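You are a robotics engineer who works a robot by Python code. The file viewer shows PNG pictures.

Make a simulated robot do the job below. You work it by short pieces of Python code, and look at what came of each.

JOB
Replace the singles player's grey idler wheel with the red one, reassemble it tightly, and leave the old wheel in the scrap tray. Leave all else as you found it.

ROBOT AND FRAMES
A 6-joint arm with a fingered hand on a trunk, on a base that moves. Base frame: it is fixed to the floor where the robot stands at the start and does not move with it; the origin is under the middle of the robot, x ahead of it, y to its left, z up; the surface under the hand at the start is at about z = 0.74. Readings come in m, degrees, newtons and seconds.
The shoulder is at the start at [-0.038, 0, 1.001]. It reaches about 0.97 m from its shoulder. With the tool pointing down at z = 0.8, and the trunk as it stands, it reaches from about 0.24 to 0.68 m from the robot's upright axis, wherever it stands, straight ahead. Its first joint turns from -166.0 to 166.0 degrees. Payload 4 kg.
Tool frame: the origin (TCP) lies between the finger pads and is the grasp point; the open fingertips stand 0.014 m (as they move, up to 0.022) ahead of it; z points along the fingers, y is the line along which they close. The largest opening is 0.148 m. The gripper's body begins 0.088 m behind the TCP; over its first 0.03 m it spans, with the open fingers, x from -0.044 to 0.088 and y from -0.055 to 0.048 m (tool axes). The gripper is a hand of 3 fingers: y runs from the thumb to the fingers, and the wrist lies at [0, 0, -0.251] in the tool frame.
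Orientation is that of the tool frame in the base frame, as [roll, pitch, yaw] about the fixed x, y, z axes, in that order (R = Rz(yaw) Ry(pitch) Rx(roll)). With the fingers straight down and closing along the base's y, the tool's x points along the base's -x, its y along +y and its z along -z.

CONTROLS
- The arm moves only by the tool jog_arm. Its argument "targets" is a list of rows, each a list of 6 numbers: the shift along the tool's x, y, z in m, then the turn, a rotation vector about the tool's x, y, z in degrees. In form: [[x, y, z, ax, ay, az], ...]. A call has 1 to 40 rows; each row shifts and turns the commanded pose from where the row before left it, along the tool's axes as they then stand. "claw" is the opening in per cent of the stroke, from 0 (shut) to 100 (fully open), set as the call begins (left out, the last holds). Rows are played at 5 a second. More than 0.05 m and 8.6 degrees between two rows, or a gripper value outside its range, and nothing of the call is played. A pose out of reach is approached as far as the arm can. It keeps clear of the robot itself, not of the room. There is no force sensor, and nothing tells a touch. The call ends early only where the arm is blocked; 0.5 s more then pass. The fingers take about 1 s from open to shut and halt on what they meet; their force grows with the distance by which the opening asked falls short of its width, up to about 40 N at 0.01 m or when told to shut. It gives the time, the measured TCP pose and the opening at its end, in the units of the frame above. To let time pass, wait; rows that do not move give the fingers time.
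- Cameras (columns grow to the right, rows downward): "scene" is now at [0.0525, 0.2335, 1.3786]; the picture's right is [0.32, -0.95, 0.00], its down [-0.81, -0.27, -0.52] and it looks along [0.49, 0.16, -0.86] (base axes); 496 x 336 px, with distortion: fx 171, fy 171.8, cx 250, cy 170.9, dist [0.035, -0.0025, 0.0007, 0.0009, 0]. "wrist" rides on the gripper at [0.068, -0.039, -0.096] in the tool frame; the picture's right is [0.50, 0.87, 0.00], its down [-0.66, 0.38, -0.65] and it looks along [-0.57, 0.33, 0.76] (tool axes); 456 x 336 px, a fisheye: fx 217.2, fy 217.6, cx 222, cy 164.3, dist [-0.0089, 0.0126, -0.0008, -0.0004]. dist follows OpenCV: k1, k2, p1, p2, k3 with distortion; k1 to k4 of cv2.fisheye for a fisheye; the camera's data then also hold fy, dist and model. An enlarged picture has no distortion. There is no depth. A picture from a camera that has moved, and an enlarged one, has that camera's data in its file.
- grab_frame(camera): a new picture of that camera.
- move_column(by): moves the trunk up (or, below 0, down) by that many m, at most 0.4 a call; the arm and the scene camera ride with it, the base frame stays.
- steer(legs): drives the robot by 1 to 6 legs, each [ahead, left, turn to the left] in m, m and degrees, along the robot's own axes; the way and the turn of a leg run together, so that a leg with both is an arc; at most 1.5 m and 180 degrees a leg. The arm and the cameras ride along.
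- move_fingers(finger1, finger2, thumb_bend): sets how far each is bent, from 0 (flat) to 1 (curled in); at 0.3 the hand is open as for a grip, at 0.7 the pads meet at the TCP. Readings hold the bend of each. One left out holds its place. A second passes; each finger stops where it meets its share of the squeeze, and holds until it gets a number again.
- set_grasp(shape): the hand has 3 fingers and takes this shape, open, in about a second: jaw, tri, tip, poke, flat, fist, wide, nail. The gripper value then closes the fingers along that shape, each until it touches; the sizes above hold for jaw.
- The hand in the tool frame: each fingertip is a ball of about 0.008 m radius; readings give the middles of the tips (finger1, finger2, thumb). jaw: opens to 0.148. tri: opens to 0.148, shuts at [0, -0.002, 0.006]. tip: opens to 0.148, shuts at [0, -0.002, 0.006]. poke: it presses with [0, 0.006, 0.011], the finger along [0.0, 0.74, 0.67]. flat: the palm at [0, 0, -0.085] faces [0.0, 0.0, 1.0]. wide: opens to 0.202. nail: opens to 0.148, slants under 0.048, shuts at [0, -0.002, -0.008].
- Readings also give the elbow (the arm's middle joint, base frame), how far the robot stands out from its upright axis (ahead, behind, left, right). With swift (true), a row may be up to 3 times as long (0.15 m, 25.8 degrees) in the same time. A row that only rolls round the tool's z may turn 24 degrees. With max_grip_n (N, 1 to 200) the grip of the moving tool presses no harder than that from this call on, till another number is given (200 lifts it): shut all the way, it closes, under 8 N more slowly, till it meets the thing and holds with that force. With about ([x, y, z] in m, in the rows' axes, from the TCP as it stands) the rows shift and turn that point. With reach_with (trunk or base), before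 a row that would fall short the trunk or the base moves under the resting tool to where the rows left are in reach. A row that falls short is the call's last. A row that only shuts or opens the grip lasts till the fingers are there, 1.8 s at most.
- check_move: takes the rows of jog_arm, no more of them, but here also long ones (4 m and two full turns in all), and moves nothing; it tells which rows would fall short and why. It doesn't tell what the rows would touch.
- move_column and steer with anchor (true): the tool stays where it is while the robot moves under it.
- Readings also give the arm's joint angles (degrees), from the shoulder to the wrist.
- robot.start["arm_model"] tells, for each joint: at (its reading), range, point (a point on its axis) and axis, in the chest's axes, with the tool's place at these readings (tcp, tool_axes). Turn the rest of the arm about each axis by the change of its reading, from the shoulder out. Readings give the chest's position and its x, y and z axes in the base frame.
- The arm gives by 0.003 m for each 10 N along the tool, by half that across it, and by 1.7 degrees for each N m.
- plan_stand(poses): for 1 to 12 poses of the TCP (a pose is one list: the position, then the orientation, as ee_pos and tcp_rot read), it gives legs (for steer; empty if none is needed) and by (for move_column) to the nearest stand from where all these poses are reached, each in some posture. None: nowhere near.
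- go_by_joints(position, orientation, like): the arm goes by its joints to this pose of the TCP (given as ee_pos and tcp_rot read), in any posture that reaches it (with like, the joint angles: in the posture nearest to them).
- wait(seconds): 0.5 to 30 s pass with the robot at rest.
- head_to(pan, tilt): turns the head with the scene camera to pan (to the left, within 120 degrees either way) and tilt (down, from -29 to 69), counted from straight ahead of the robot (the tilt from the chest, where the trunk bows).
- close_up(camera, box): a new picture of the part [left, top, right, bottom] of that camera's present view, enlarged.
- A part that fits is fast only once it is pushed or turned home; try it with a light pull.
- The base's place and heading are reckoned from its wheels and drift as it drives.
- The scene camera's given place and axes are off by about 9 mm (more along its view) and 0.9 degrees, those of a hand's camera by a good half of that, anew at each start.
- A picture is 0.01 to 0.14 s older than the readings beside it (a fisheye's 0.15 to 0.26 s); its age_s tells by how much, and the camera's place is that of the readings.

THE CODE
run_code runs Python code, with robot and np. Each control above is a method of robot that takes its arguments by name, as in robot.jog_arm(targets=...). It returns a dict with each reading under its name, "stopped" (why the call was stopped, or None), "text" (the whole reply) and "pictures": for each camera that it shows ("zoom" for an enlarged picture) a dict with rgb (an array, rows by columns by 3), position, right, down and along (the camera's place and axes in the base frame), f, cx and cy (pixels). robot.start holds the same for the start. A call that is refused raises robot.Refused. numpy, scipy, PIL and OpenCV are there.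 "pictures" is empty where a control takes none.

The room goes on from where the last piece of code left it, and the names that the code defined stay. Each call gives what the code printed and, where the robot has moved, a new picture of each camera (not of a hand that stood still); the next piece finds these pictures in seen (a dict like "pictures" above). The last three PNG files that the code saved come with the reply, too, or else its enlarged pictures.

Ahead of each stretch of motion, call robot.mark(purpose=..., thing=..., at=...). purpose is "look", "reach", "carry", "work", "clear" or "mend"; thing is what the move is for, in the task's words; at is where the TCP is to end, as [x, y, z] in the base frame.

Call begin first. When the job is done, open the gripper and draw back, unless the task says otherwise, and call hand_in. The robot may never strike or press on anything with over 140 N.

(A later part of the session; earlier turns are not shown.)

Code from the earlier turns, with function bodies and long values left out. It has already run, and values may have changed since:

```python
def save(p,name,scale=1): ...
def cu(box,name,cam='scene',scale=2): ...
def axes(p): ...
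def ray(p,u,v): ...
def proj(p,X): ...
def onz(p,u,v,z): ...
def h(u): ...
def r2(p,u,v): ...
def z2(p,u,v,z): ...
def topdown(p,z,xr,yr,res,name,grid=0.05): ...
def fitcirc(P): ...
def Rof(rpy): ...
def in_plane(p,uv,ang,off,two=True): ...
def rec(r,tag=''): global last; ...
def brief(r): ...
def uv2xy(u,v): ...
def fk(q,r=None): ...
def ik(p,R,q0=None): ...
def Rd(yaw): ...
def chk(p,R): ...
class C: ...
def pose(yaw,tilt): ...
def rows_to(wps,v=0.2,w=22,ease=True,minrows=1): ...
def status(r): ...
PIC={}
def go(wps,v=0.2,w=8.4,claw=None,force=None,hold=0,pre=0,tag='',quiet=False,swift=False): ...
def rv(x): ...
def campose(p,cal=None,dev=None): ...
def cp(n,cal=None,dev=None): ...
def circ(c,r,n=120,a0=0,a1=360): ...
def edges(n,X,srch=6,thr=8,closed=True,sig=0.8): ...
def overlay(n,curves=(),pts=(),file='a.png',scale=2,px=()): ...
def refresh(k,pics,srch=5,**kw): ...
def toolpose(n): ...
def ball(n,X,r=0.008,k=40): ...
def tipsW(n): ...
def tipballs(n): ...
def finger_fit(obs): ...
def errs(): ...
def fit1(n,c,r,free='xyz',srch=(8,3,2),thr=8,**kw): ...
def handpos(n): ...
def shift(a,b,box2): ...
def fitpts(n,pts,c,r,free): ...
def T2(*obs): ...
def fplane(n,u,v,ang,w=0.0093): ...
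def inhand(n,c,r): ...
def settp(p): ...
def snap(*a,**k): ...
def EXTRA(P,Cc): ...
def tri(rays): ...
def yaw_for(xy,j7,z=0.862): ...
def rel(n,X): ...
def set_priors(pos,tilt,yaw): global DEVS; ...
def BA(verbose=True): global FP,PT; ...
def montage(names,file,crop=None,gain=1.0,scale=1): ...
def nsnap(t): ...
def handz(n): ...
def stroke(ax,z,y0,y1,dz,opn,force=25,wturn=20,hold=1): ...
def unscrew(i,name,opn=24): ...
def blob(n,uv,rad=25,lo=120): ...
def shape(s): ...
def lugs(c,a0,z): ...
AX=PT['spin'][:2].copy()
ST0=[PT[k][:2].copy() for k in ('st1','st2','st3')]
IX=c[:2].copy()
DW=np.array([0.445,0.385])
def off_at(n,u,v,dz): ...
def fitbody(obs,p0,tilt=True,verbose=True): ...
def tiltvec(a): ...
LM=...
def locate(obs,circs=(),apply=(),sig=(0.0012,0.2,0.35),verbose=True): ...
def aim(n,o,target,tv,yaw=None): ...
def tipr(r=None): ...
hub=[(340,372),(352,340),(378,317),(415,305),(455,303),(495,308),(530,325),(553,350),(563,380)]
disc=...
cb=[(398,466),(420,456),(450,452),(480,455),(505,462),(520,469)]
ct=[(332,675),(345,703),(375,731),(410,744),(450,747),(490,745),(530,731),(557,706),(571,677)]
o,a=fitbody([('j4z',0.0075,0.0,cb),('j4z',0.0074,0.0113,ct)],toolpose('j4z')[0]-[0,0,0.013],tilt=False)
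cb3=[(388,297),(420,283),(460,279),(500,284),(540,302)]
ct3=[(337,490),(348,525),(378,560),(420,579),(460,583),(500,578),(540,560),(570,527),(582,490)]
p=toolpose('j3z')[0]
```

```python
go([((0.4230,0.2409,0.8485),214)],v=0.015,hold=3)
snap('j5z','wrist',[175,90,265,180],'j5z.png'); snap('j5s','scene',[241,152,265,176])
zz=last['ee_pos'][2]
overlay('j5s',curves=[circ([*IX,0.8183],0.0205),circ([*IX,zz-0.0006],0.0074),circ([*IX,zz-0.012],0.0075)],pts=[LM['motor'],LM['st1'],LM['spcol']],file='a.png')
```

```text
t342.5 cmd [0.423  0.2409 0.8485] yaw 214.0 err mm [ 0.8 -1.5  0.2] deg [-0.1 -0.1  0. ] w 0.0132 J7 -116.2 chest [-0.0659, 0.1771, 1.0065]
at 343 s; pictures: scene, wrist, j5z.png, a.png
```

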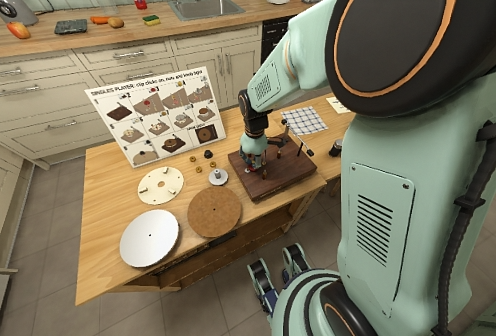

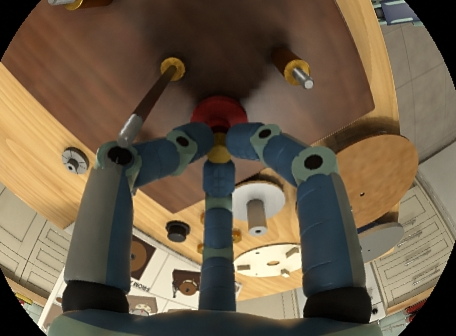

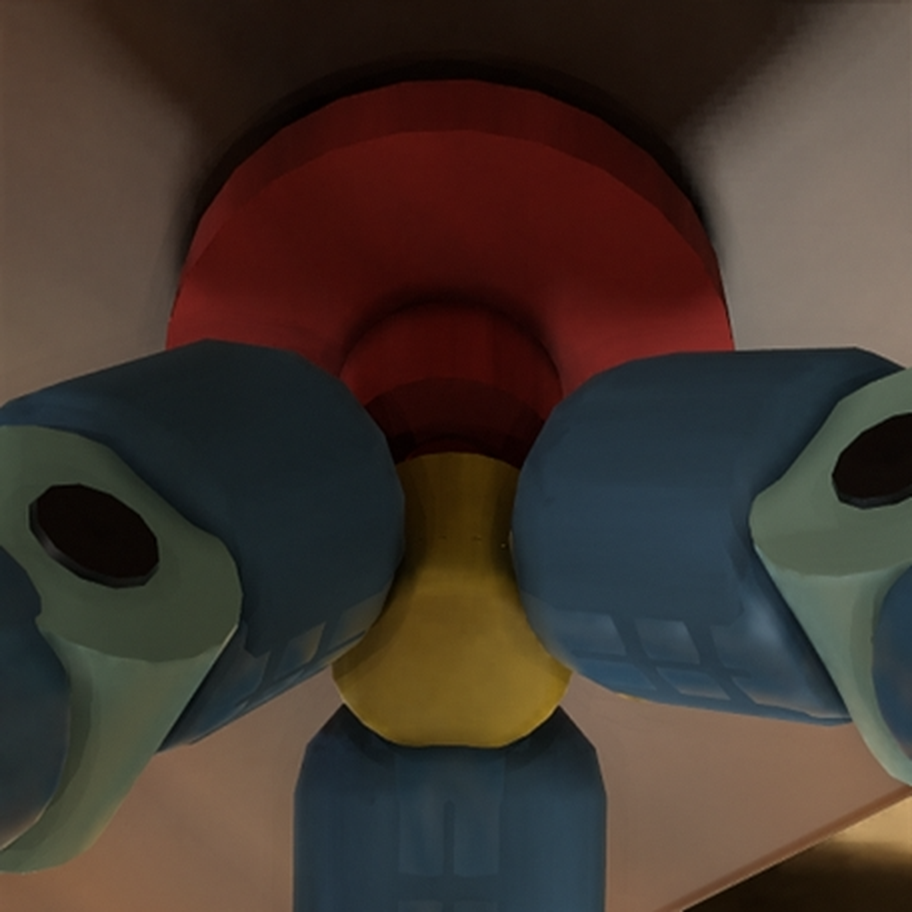

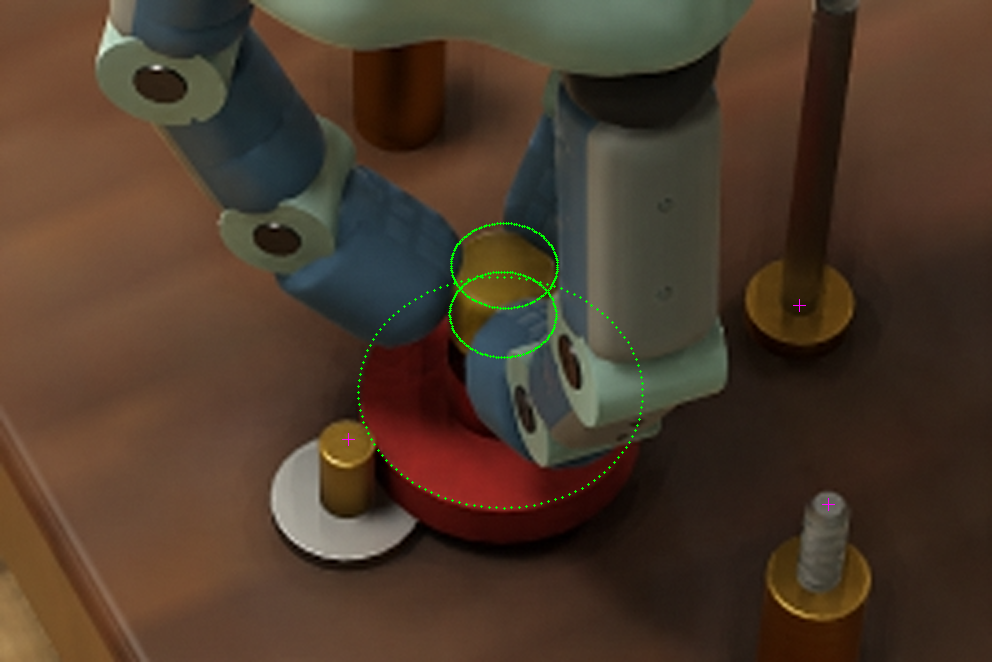

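```python
robot.mark(purpose='work',thing='yellow clip: push on till it clicks',at=[0.4246,0.2397,0.838])
go([((0.4230,0.2409,0.8415),214)],v=0.012,hold=1)
snap('j6z','wrist',[175,90,265,180],'j6z.png'); print(last['fingertips'])
go([((0.4230,0.2409,0.8350),214)],v=0.008,claw=0,force=20,pre=1,hold=3)
snap('j7z','wrist',[175,90,265,180],'j7z.png'); snap('j7s','scene',[241,152,265,176],'j7s.png'); print(last['fingertips'])
```

```text
t343.6 cmd [0.423  0.2409 0.8415] yaw 214.0 err mm [ 1.3 -1.3  1.9] deg [-0.  -0.1 -0. ] w 0.0133 J7 -116.1 chest [-0.066, 0.177, 1.0065]
[[0.0099, 0.0073, 0.005], [-0.013, 0.006, 0.0051], [0.0, -0.0128, 0.0057]]
t345.4 cmd [0.423  0.2409 0.835 ] yaw 214.0 err mm [ 0.7 -1.1  3. ] deg [-0.1 -0.2 -0. ] w 0.0146 J7 -116.1 chest [-0.0663, 0.177, 1.0065]
[[0.0092, 0.0061, 0.0045], [-0.011, 0.0061, 0.0037], [-0.001, -0.0123, 0.005]]
at 345 s; pictures: scene, wrist, j6z.png, j7z.png, j7s.png
```

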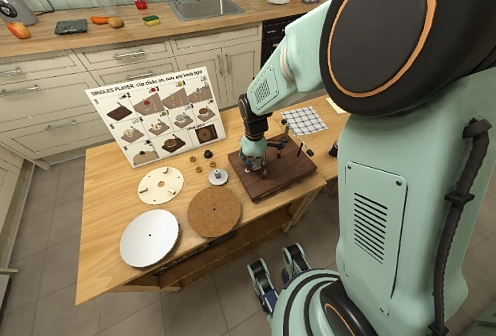

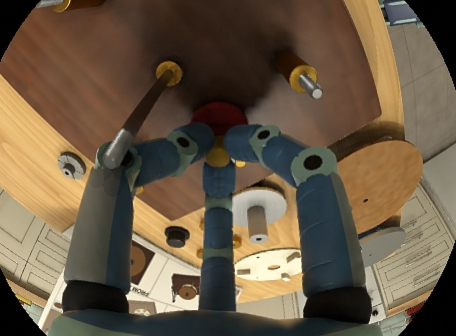

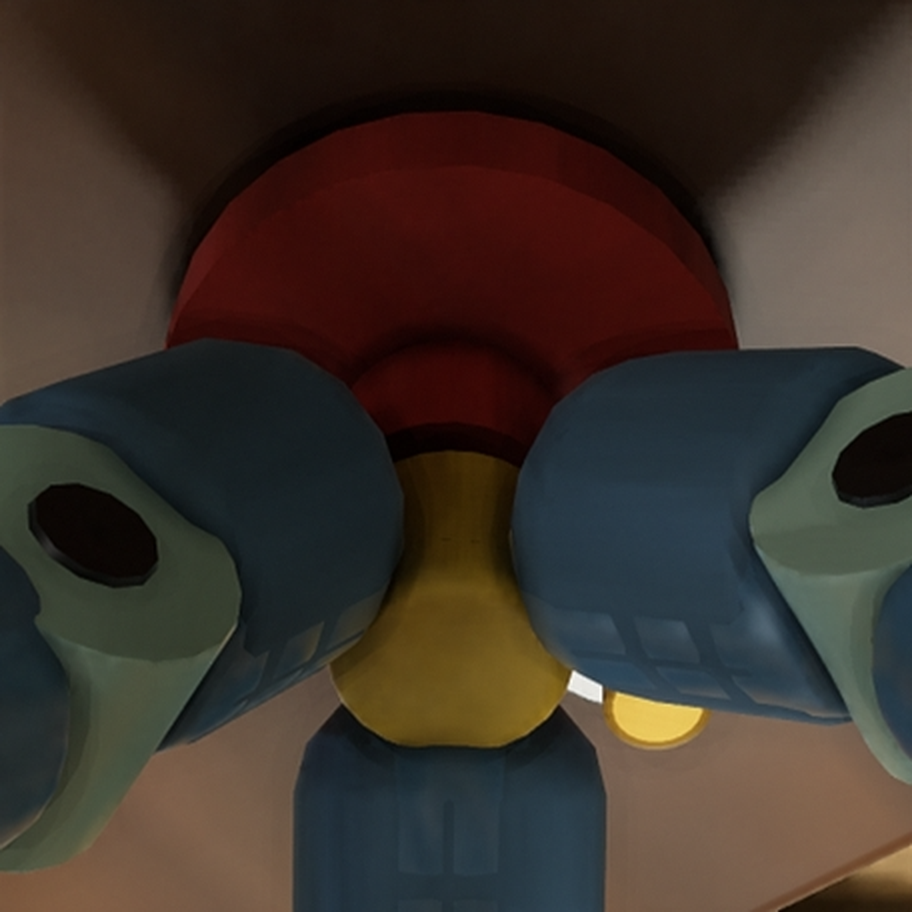

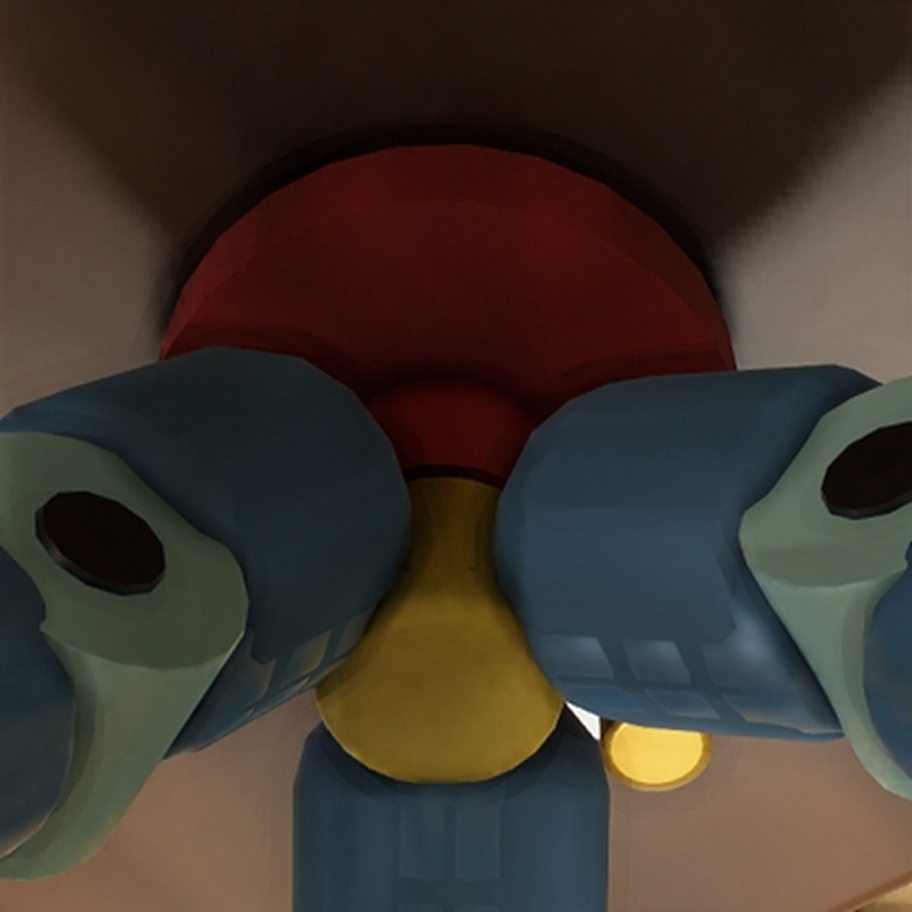

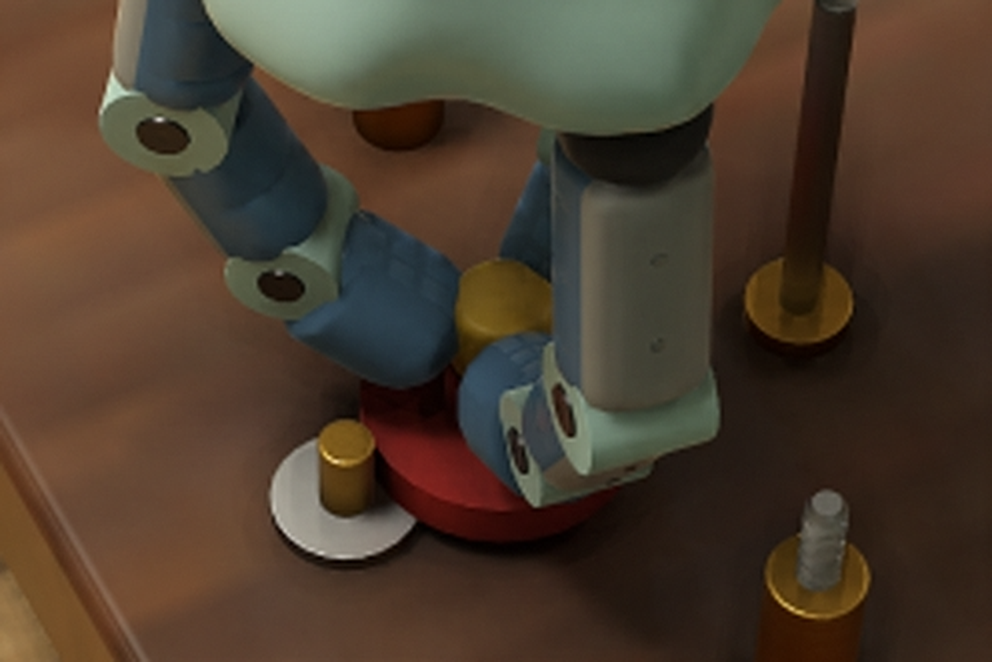

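```python
snap('j7y','scene',[243,157,263,177])
montage(['d1y','j7y'],'a.png',scale=1.6)
montage(['e0z','e1z','j7z'],'b.png',gain=1.8,scale=1.3)
print(PIC['e0z']['cmd'][0],PIC['e1z']['cmd'][0],PIC['e1z']['ee'][0])
print(PIC['d1y']['position'],PIC['j7y']['position'])
```

```text
[0.4246 0.2397 0.866 ] [0.4236 0.2425 0.842 ] [0.424  0.2405 0.8417]
[0.0366 0.3692 1.3826] [0.0361 0.3692 1.3826]
at 345 s; pictures: a.png, b.png
```

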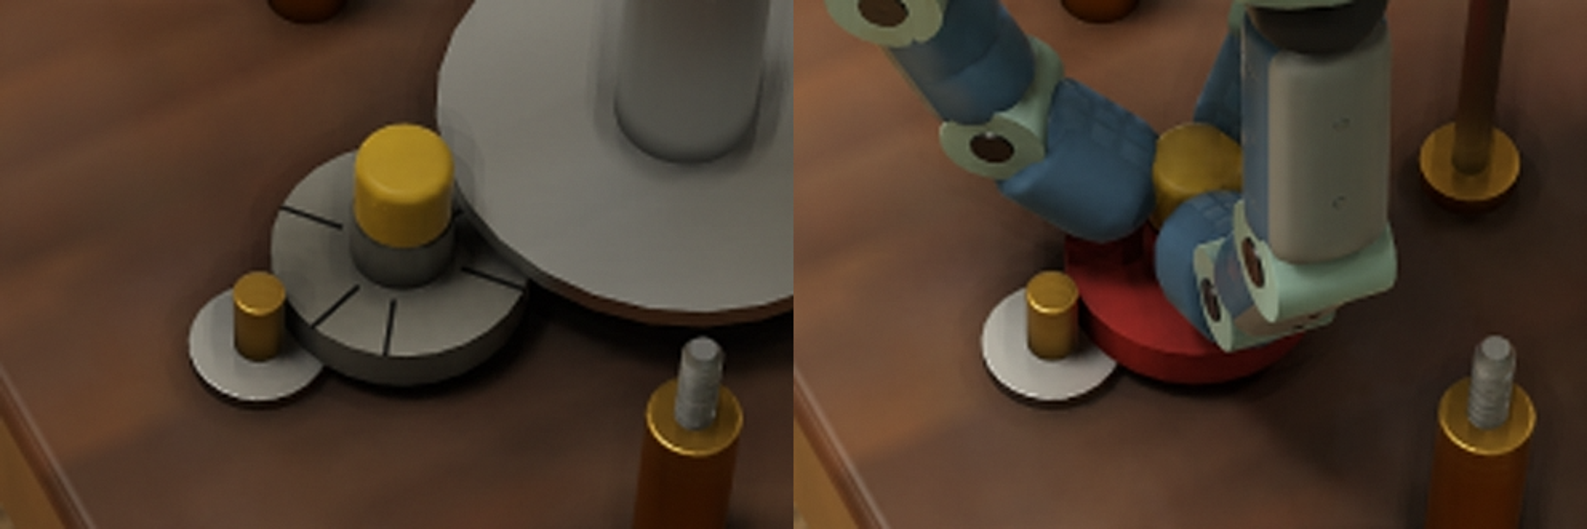

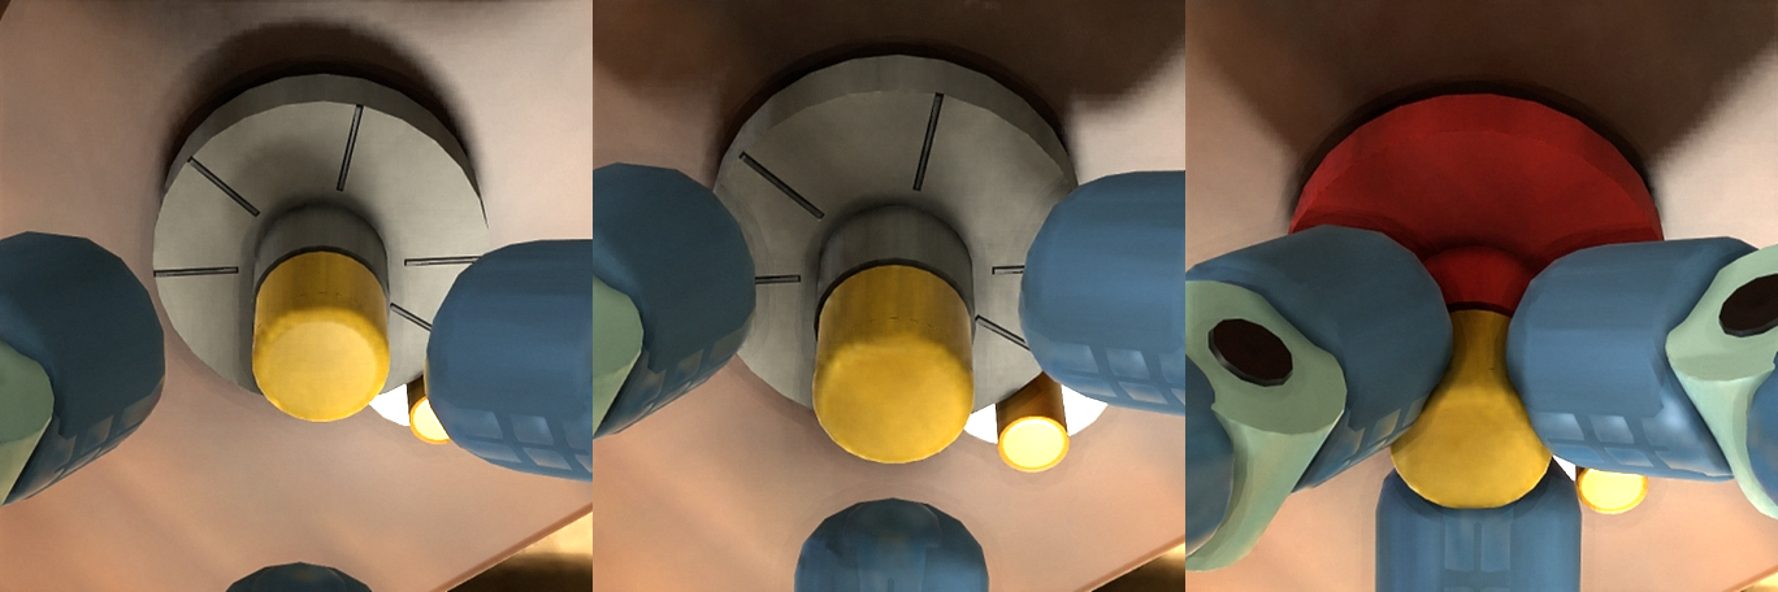

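```python
go([((0.4230,0.2409,0.8322),214)],v=0.008,hold=2)
snap('j8z','wrist',[175,90,265,180]); snap('j8y','scene',[243,157,263,177]); print(last['fingertips'])
robot.mark(purpose='work',thing='yellow clip: light pull to check it holds',at=[0.4246,0.2397,0.843])
go([((0.4230,0.2409,0.8370),214)],v=0.015,hold=0)
go([((0.4230,0.2409,0.8425),214)],v=0.008,claw=0,force=3,pre=2,hold=3)
snap('j9z','wrist',[175,90,265,180]); snap('j9y','scene',[243,157,263,177]); print(last['fingertips'])
montage(['j8y','j9y'],'a.png',scale=1.6)
montage(['j7z','j8z','j9z'],'b.png',gain=1.8,scale=1.3)
```

```text
t346.5 cmd [0.423  0.2409 0.8322] yaw 214.0 err mm [ 0.8 -1.1  5.3] deg [-0.  -0.1 -0.2] w 0.0147 J7 -116.1 chest [-0.0668, 0.1771, 1.0076]
[[0.0092, 0.0061, 0.0045], [-0.0097, 0.005, 0.0043], [-0.001, -0.0123, 0.005]]
t347.1 cmd [0.423  0.2409 0.837 ] yaw 214.0 err mm [ 0.7 -0.9  1.3] deg [-0.1 -0.1 -0.2] w 0.0145 J7 -116.1 chest [-0.0663, 0.1772, 1.0076]
t349.0 cmd [0.423  0.2409 0.8425] yaw 214.0 err mm [ 0.9 -1.9 -0.5] deg [-0. -0.  0.] w 0.0134 J7 -116.1 chest [-0.0654, 0.1774, 1.0075]
[[0.0114, 0.0056, 0.0053], [-0.0116, 0.0054, 0.005], [0.0009, -0.0145, 0.0061]]
at 349 s; pictures: scene, wrist, a.png, b.png
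```

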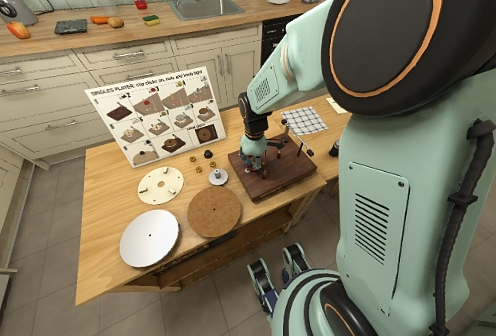

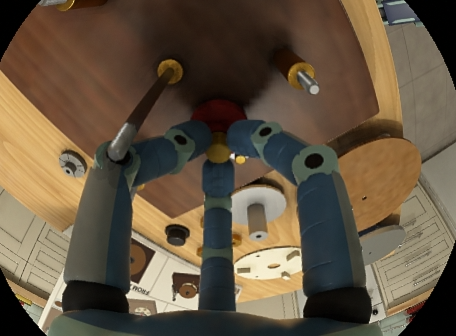

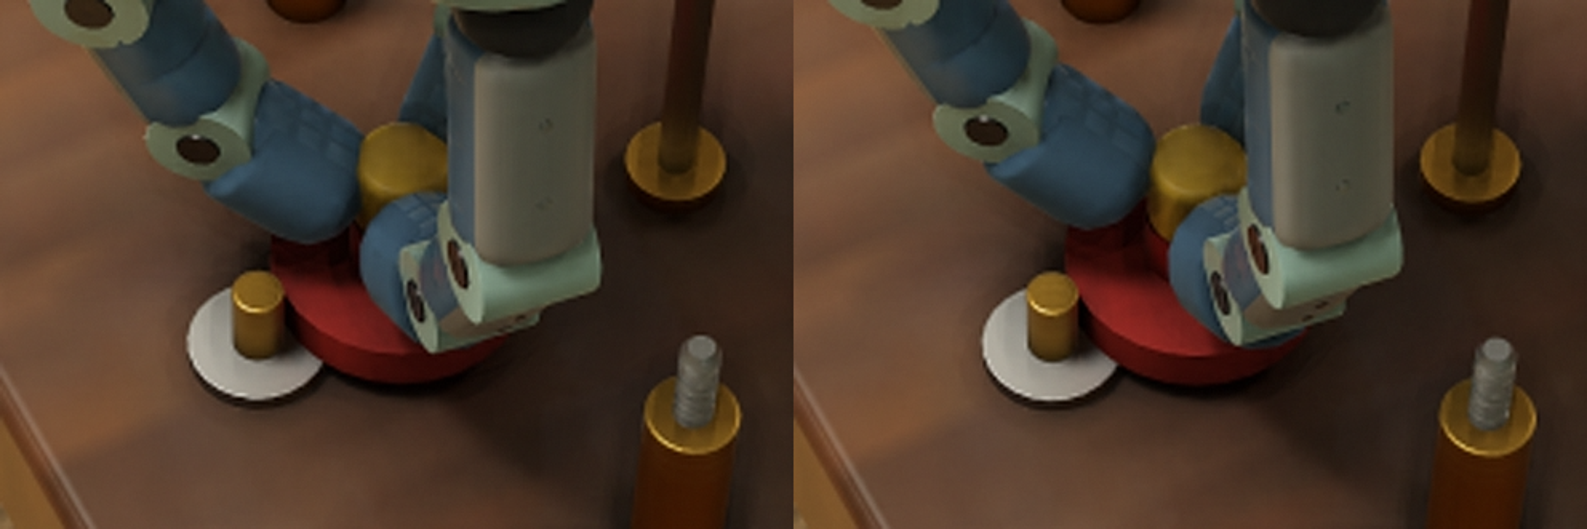

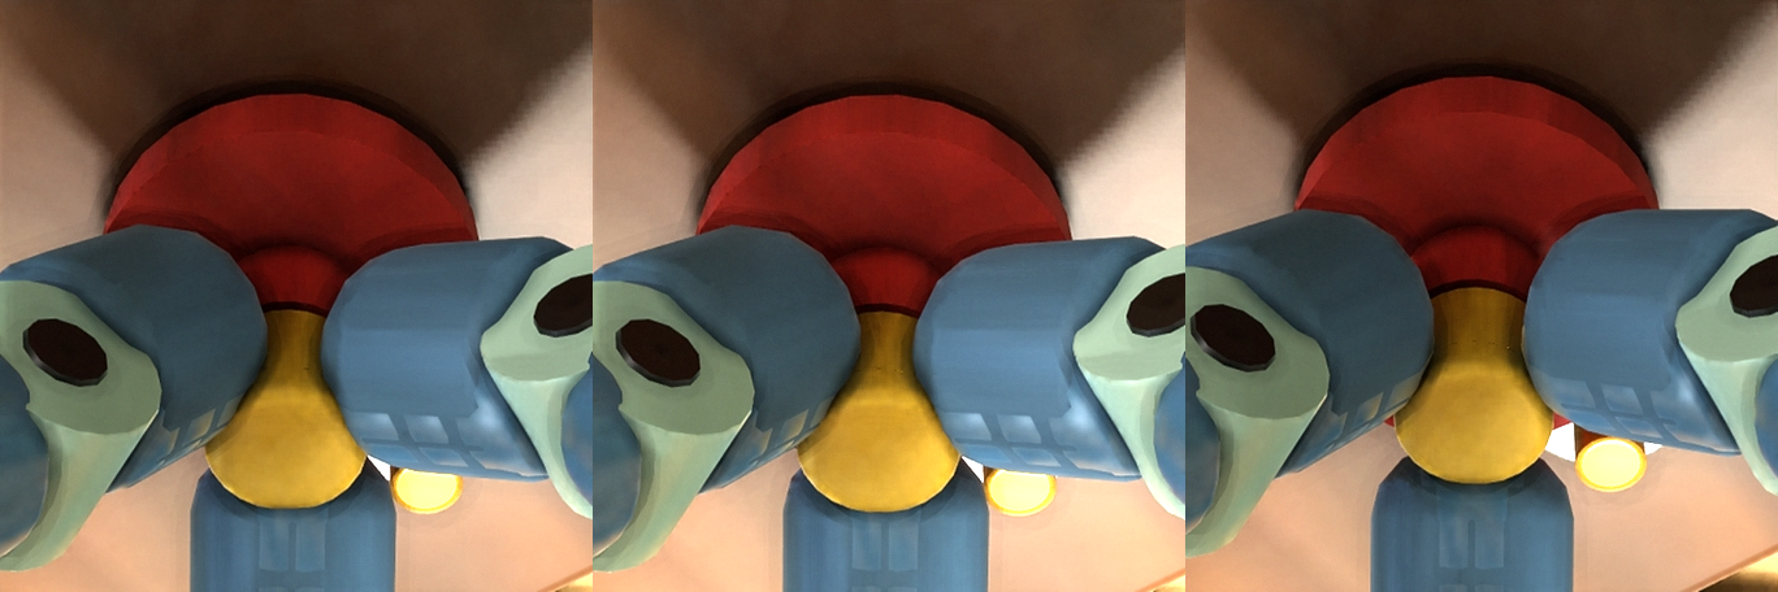

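```python
robot.mark(purpose='clear',thing='yellow clip',at=[0.423,0.2409,0.868])
go([((0.4230,0.2415,0.868),214)],v=0.08,claw=22,force=18,pre=3,quiet=True)
robot.mark(purpose='reach',thing='drive wheel',at=[0.445,0.385,0.810])
go([((0.428,0.285,0.875),214),((0.445,0.385,0.855),170),((0.445,0.385,0.836),170)],v=[0.2,0.2,0.05],claw=26,hold=3)
snap('k0z','wrist',[150,55,290,195],'k0z.png'); snap('k0y','scene',[243,157,263,177]); montage(['d1y','k0y'],'a.png',scale=1.6)
```

```text
t353.7 cmd [0.445 0.385 0.836] yaw 170.0 err mm [ 3.8 -2.5  0.7] deg [ 0.   0.1 -0.2] w 0.0392 J7 -53.5 chest [-0.0655, 0.1775, 1.0075]
at 354 s; pictures: scene, wrist, k0z.png, a.png
```

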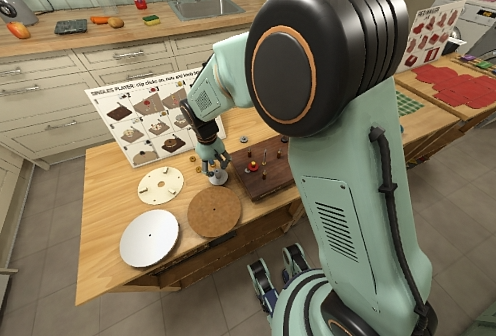

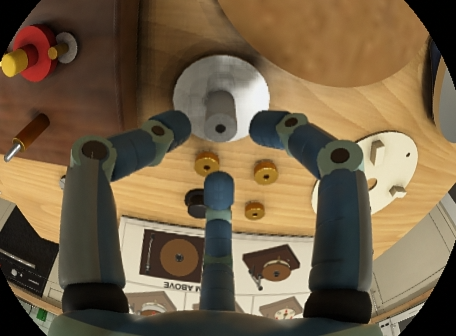

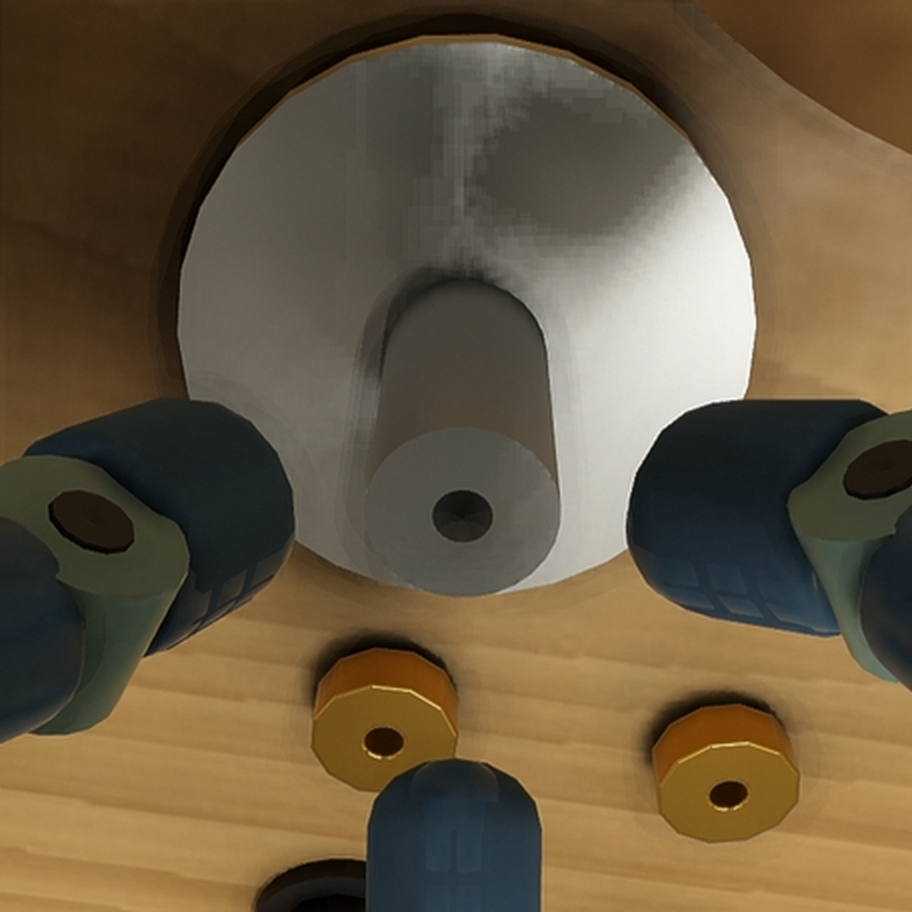

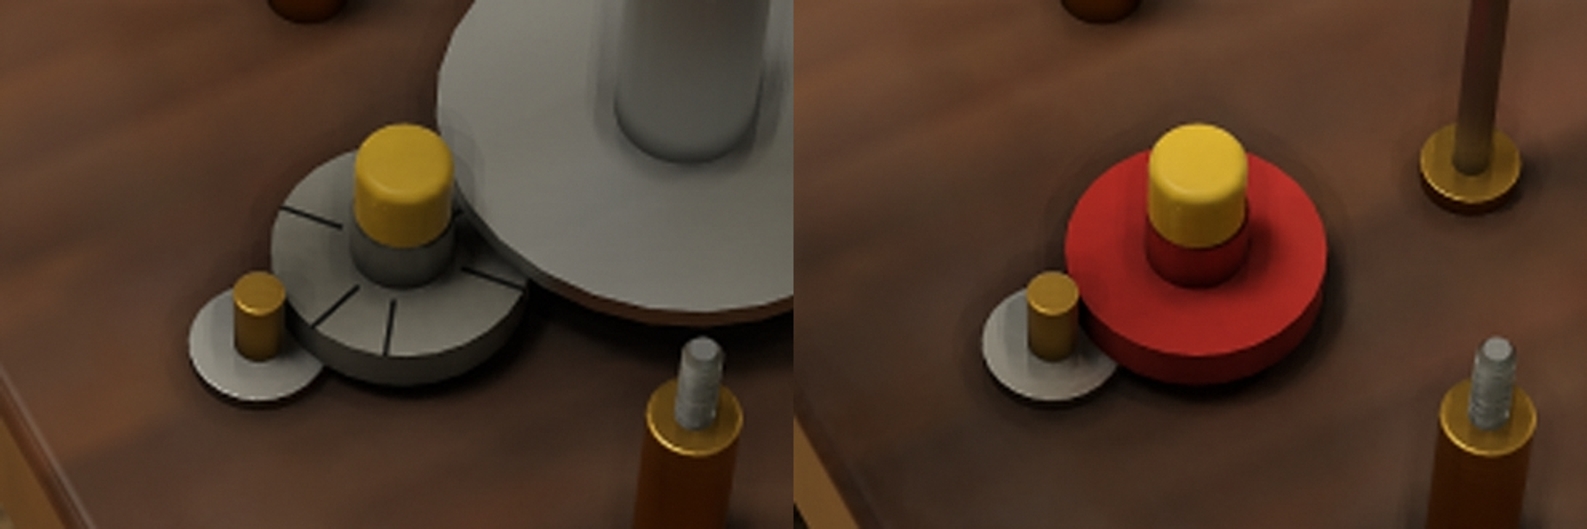

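```python
p=toolpose('k0z')[0]; print(p)
hubt=[(365,510),(378,470),(410,440),(462,427),(515,440),(548,470),(560,512),(545,555),(510,587),(462,597),(415,585),(378,555)]
print(fitpts('k0z',hubt,[*DW,0.8163],0.011,'xyz'))
print(fitpts('k0z',hubt,[*DW,0.8163],0.011,'xyr'))
print(fit1('k0z',[p[0],p[1],0.7763],0.0391))
fl=[(178,325),(187,255),(215,185),(275,108),(360,58),(440,41),(560,58),(650,110),(715,180),(748,255),(756,330),(600,560),(330,560)]
print(fitpts('k0z',fl,[*DW,0.7763],0.0391,'xyz'))
```

```text
[0.4479 0.3823 0.8366]
(array([0.4443, 0.3813, 0.8161, 0.011 ]), array([-0.03, -0.09, -0.  ,  0.01,  0.07,  0.07, -0.04, -0.21,  0.11,  0.08, -0.06,  0.08]))
(array([0.4441, 0.3813, 0.8163, 0.011 ]), array([-0.03, -0.09, -0.  ,  0.01,  0.07,  0.07, -0.04, -0.21,  0.11,  0.08, -0.06,  0.08]))
(array([0.4441, 0.3813, 0.7759]), np.float64(0.0391), 0.25, 84)
(array([0.4441, 0.3813, 0.7753, 0.0391]), array([ 0.1 , -0.17, -0.21,  0.17,  0.21,  0.12, -0.15, -0.39, -0.04,  0.19,  0.29, -0.28,  0.15]))
at 354 s; pictures: none, as the robot has not moved
```

```python
go([((0.4416,0.3838,0.824),170),((0.4416,0.3838,0.8095),170)],v=[0.05,0.04],hold=2)
snap('k1z','wrist',[150,70,290,210],'k1z.png')
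c,r,e,k=fit1('k1z',[0.4441,0.3813,0.7759],0.0391); print(c,e,k,rel('k1z',c))
```

```text
t355.0 cmd [0.4416 0.3838 0.8095] yaw 170.0 err mm [ 2.5 -2.3  0.6] deg [ 0.   0.1 -0.1] w 0.0392 J7 -53.2 chest [-0.0655, 0.1774, 1.0075]
[0.4423 0.3815 0.7771] 0.39 56 [ -1.   -0.4 -31.6]
at 355 s; pictures: scene, wrist, k1z.png
```

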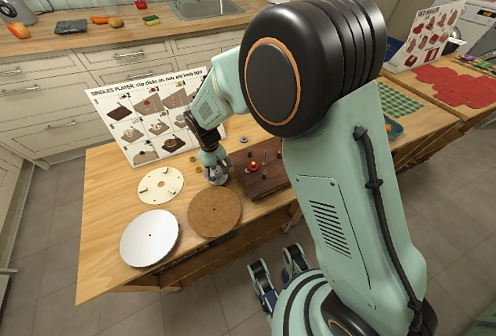

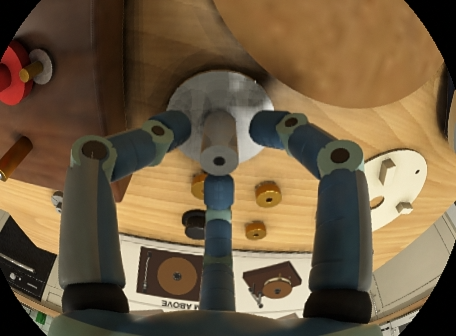

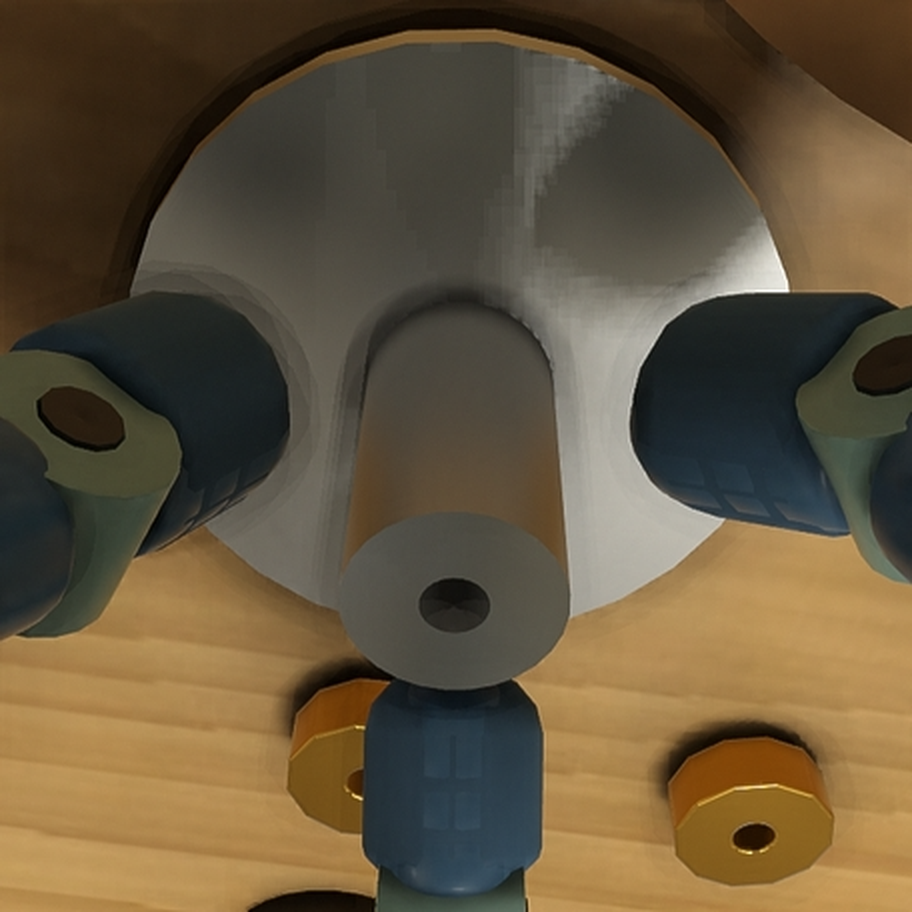

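```python
go([],claw=0,force=14,hold=2)
print(np.linalg.norm(np.array(last['fingertips'])[:,:2],axis=1))
assert last['gripper_width']>0.015
robot.mark(purpose='carry',thing='drive wheel',at=[0.4342,0.1903,0.8585])
go([((0.4416,0.3838,0.825),170),((0.4416,0.375,0.90),168),((0.438,0.31,0.956),155),((0.4330,0.1920,0.956),131.5),((0.4330,0.1920,0.947),131.5)],v=[0.05,0.15,0.18,0.15,0.025],hold=4)
snap('k2z','wrist',[150,70,290,210],'k2z.png'); snap('k2','wrist',[90,0,350,230],'k2.png'); snap('k2s','scene',[243,126,283,166],'k2s.png')
```

```text
t356.6 cmd [0.4416 0.3838 0.8095] yaw 170.0 err mm [ 2.5 -2.3  0.4] deg [ 0.   0.2 -0.1] w 0.0162 J7 -53.2 chest [-0.0655, 0.1775, 1.0075]
[0.0155 0.0167 0.0156]
t360.3 cmd [0.433 0.192 0.947] yaw 131.5 err mm [ 1.3 -2.2  1. ] deg [-0.   0.4 -0.1] w 0.0168 J7 -41.0 chest [-0.0654, 0.1775, 1.0075]
at 360 s; pictures: scene, wrist, k2z.png, k2.png, k2s.png
```

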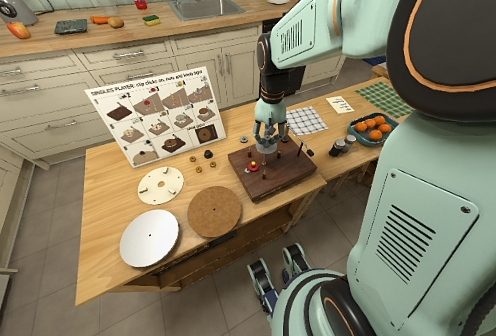

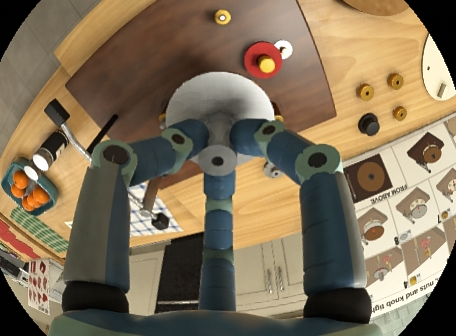

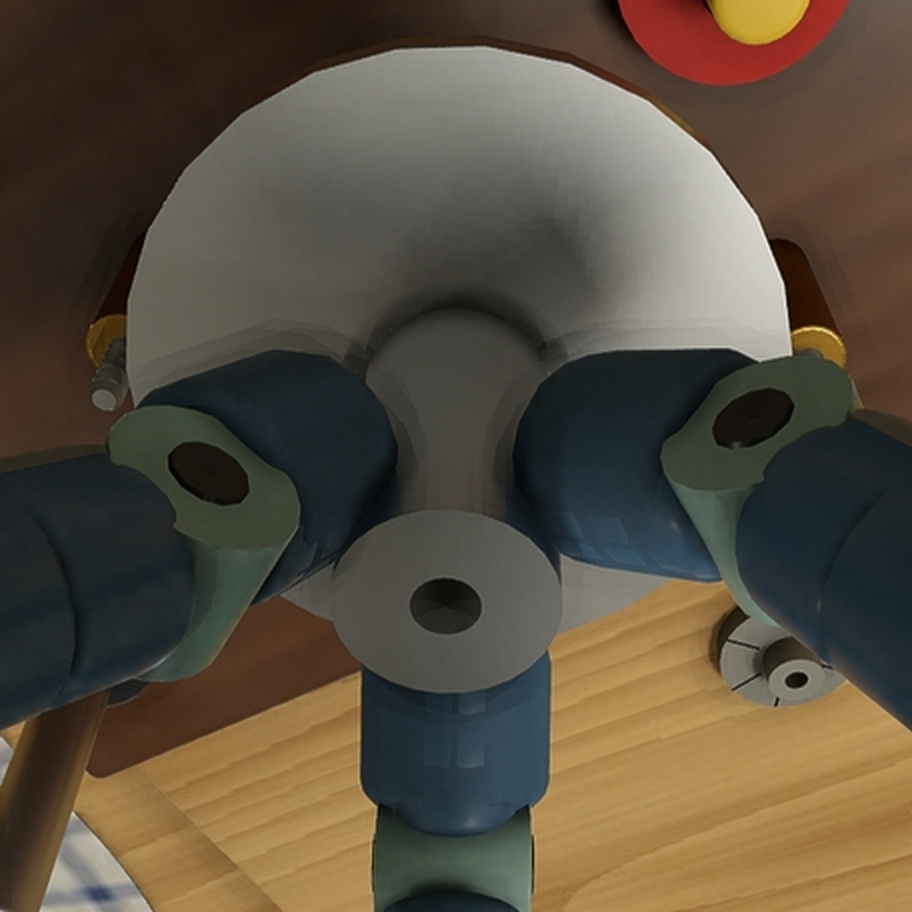

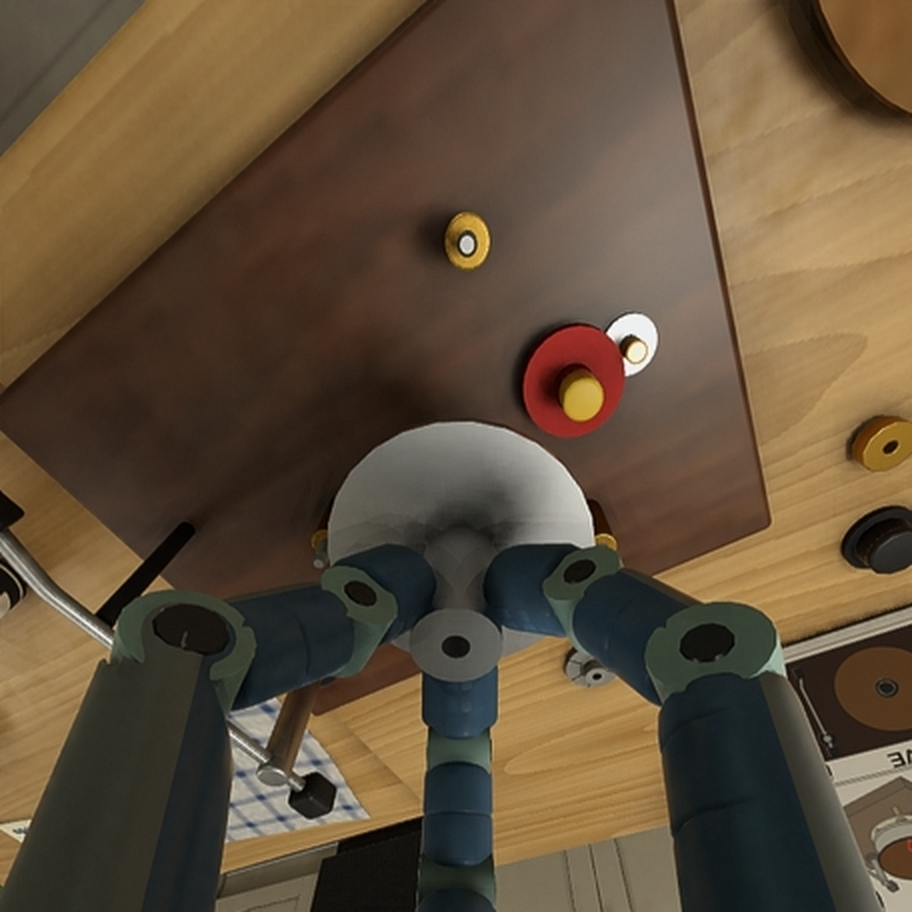

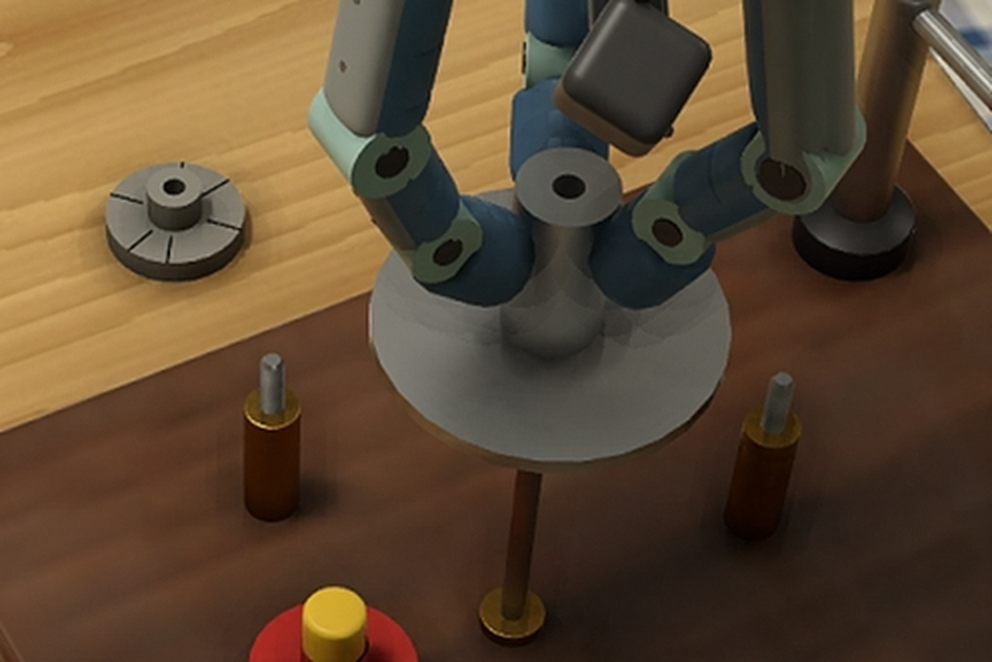

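```python
snap('k2a','wrist',[205,0,305,90],'k2a.png')
overlay('k2z',curves=[circ([*AX,toolpose('k2z')[0][2]-0.0333],0.0391),circ([*AX,toolpose('k2z')[0][2]+0.007],0.011)],pts=[LM['st3'],LM['st2']],file='a.png')
```

```text
at 360 s; pictures: k2a.png, a.png
```

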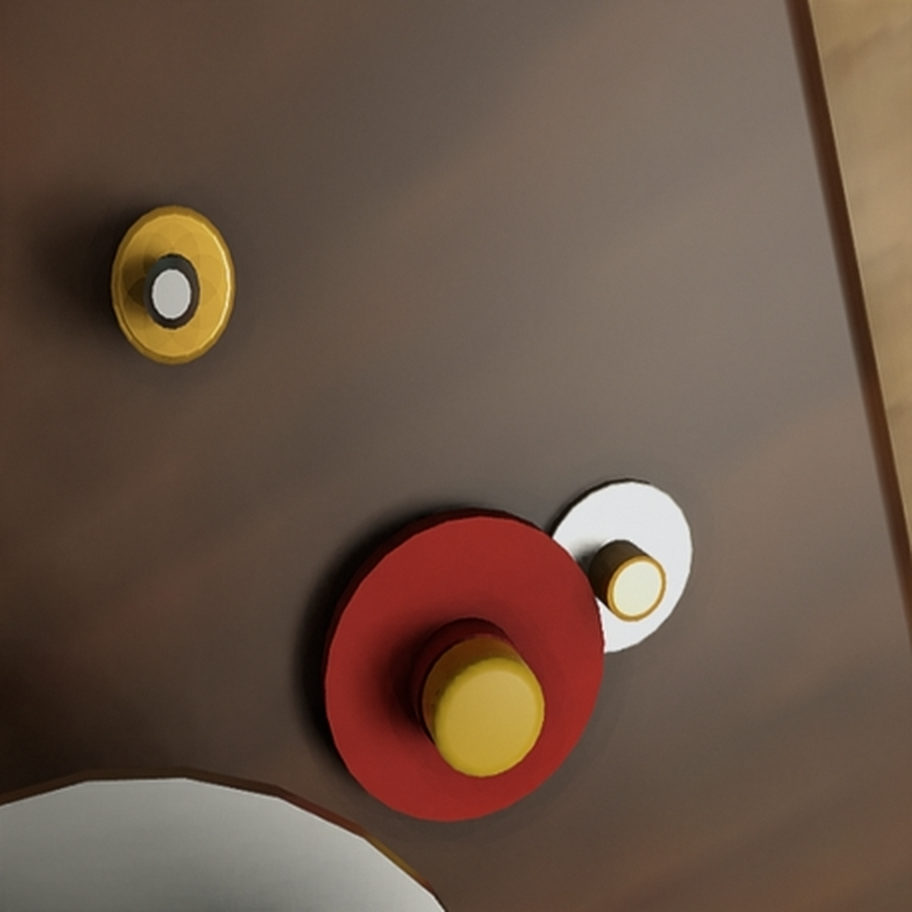

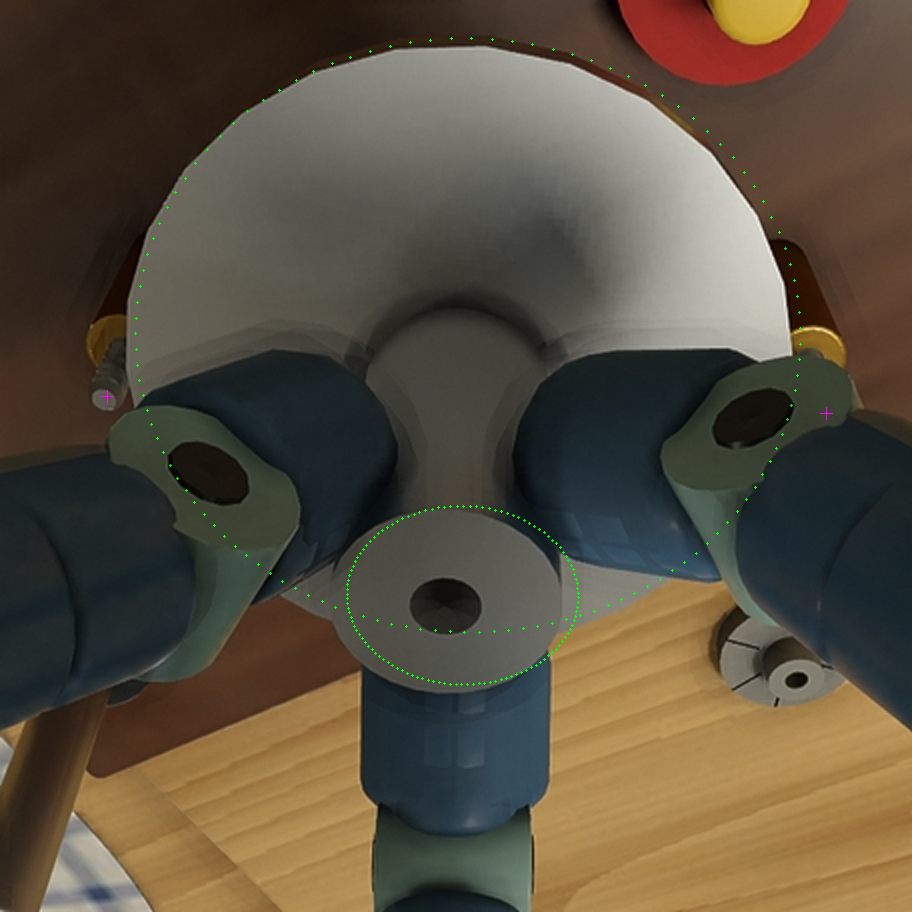

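```python
dv=locate([('k2a',LM['st1'],171.5,294),('k2a',np.r_[ST0[0],0.8423],173,285),('k2a',LM['motor'],636,588),('k2z',LM['st3'],104,399)],
  circs=[('k2a',np.r_[IX,0.8183],0.0205,[(327,680),(340,610),(385,555),(440,524),(490,517),(550,540),(590,585),(605,650),(590,715),(550,770),(490,812),(440,821),(385,805),(345,760)])],apply=['k2'])
flg=[(127,330),(130,290),(148,228),(190,167),(245,113),(312,71),(395,47),(488,46),(573,64),(648,101),(711,151),(757,212),(785,283),(790,345),(290,597),(330,619),(570,627),(620,613),(670,588)]
hubt=[(332,600),(345,560),(385,524),(445,510),(505,523),(545,558),(561,602),(548,645),(510,678),(445,693),(385,680),(345,645)]
hole=[(410,605),(420,586),(445,577),(471,586),(482,605),(471,625),(445,634),(420,625)]
p=toolpose('k2z')[0]; print('TCP',p)
o,a=fitbody([('k2z',0.0391,0.0,flg),('k2z',0.011,0.0405,hubt),('k2z',0.0034,0.0405,hole)],p-[0,0,0.0333]); print(o,a,'bottom',o-a*0.015,'top',o+a*0.0405)
o2,a2=fitbody([('k2z',0.0391,0.0,flg),('k2z',0.011,0.0405,hubt)],p-[0,0,0.0333],tilt=False); print(o2)
# scene
print(fit1('k2s',o,0.0391,free='xy'), z2(cp('k2s'),569,187,o[2]+0.0405), z2(cp('k2s'),512,616,0.8085), z2(cp('k2s'),271,359,0.8592), z2(cp('k2s'),782,378,0.8592))
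```

```text
dev mm [-0.09 -0.04 -0.21] deg [ 0.31 -0.35 -0.34] res 3.0
TCP [0.4338 0.1896 0.9469]
rms mm 0.235 max 0.96 origin rel [  0.7  -0.3 -32.1] tilt deg [-1.7 -0.7]
[0.4344 0.1893 0.9148] [-0.0304 -0.0123  0.9995] bottom [0.4349 0.1895 0.8998] top [0.4332 0.1889 0.9553]
rms mm 0.674 max 2.4 origin rel [  0.3  -0.5 -32.2] tilt deg [0. 0.]
[0.4341 0.1891 0.9146]
(array([0.4335, 0.1899, 0.9148]), np.float64(0.0391), 0.43, 83) [0.4329 0.1894 0.9553] [0.4333 0.1906 0.8085] [0.4871 0.2374 0.8592] [0.4482 0.1214 0.8592]
at 360 s; pictures: none, as the robot has not moved
```

```python
go([((0.4326,0.1929,0.9435),131.5),((0.4326,0.1929,0.932),131.5)],v=[0.012,0.015],hold=2)
snap('k3z','wrist',[150,70,290,210],'k3z.png'); print(last['fingertips'])
```

```text
t362.0 cmd [0.4326 0.1929 0.932 ] yaw 131.5 err mm [ 0.4 -1.3  2.2] deg [-0.1  0.4 -0.1] w 0.0167 J7 -40.8 chest [-0.0655, 0.1774, 1.0075]
[[0.0127, 0.0077, 0.006], [-0.0143, 0.0073, 0.0045], [-0.0001, -0.0156, 0.006]]
at 362 s; pictures: scene, wrist, k3z.png
```

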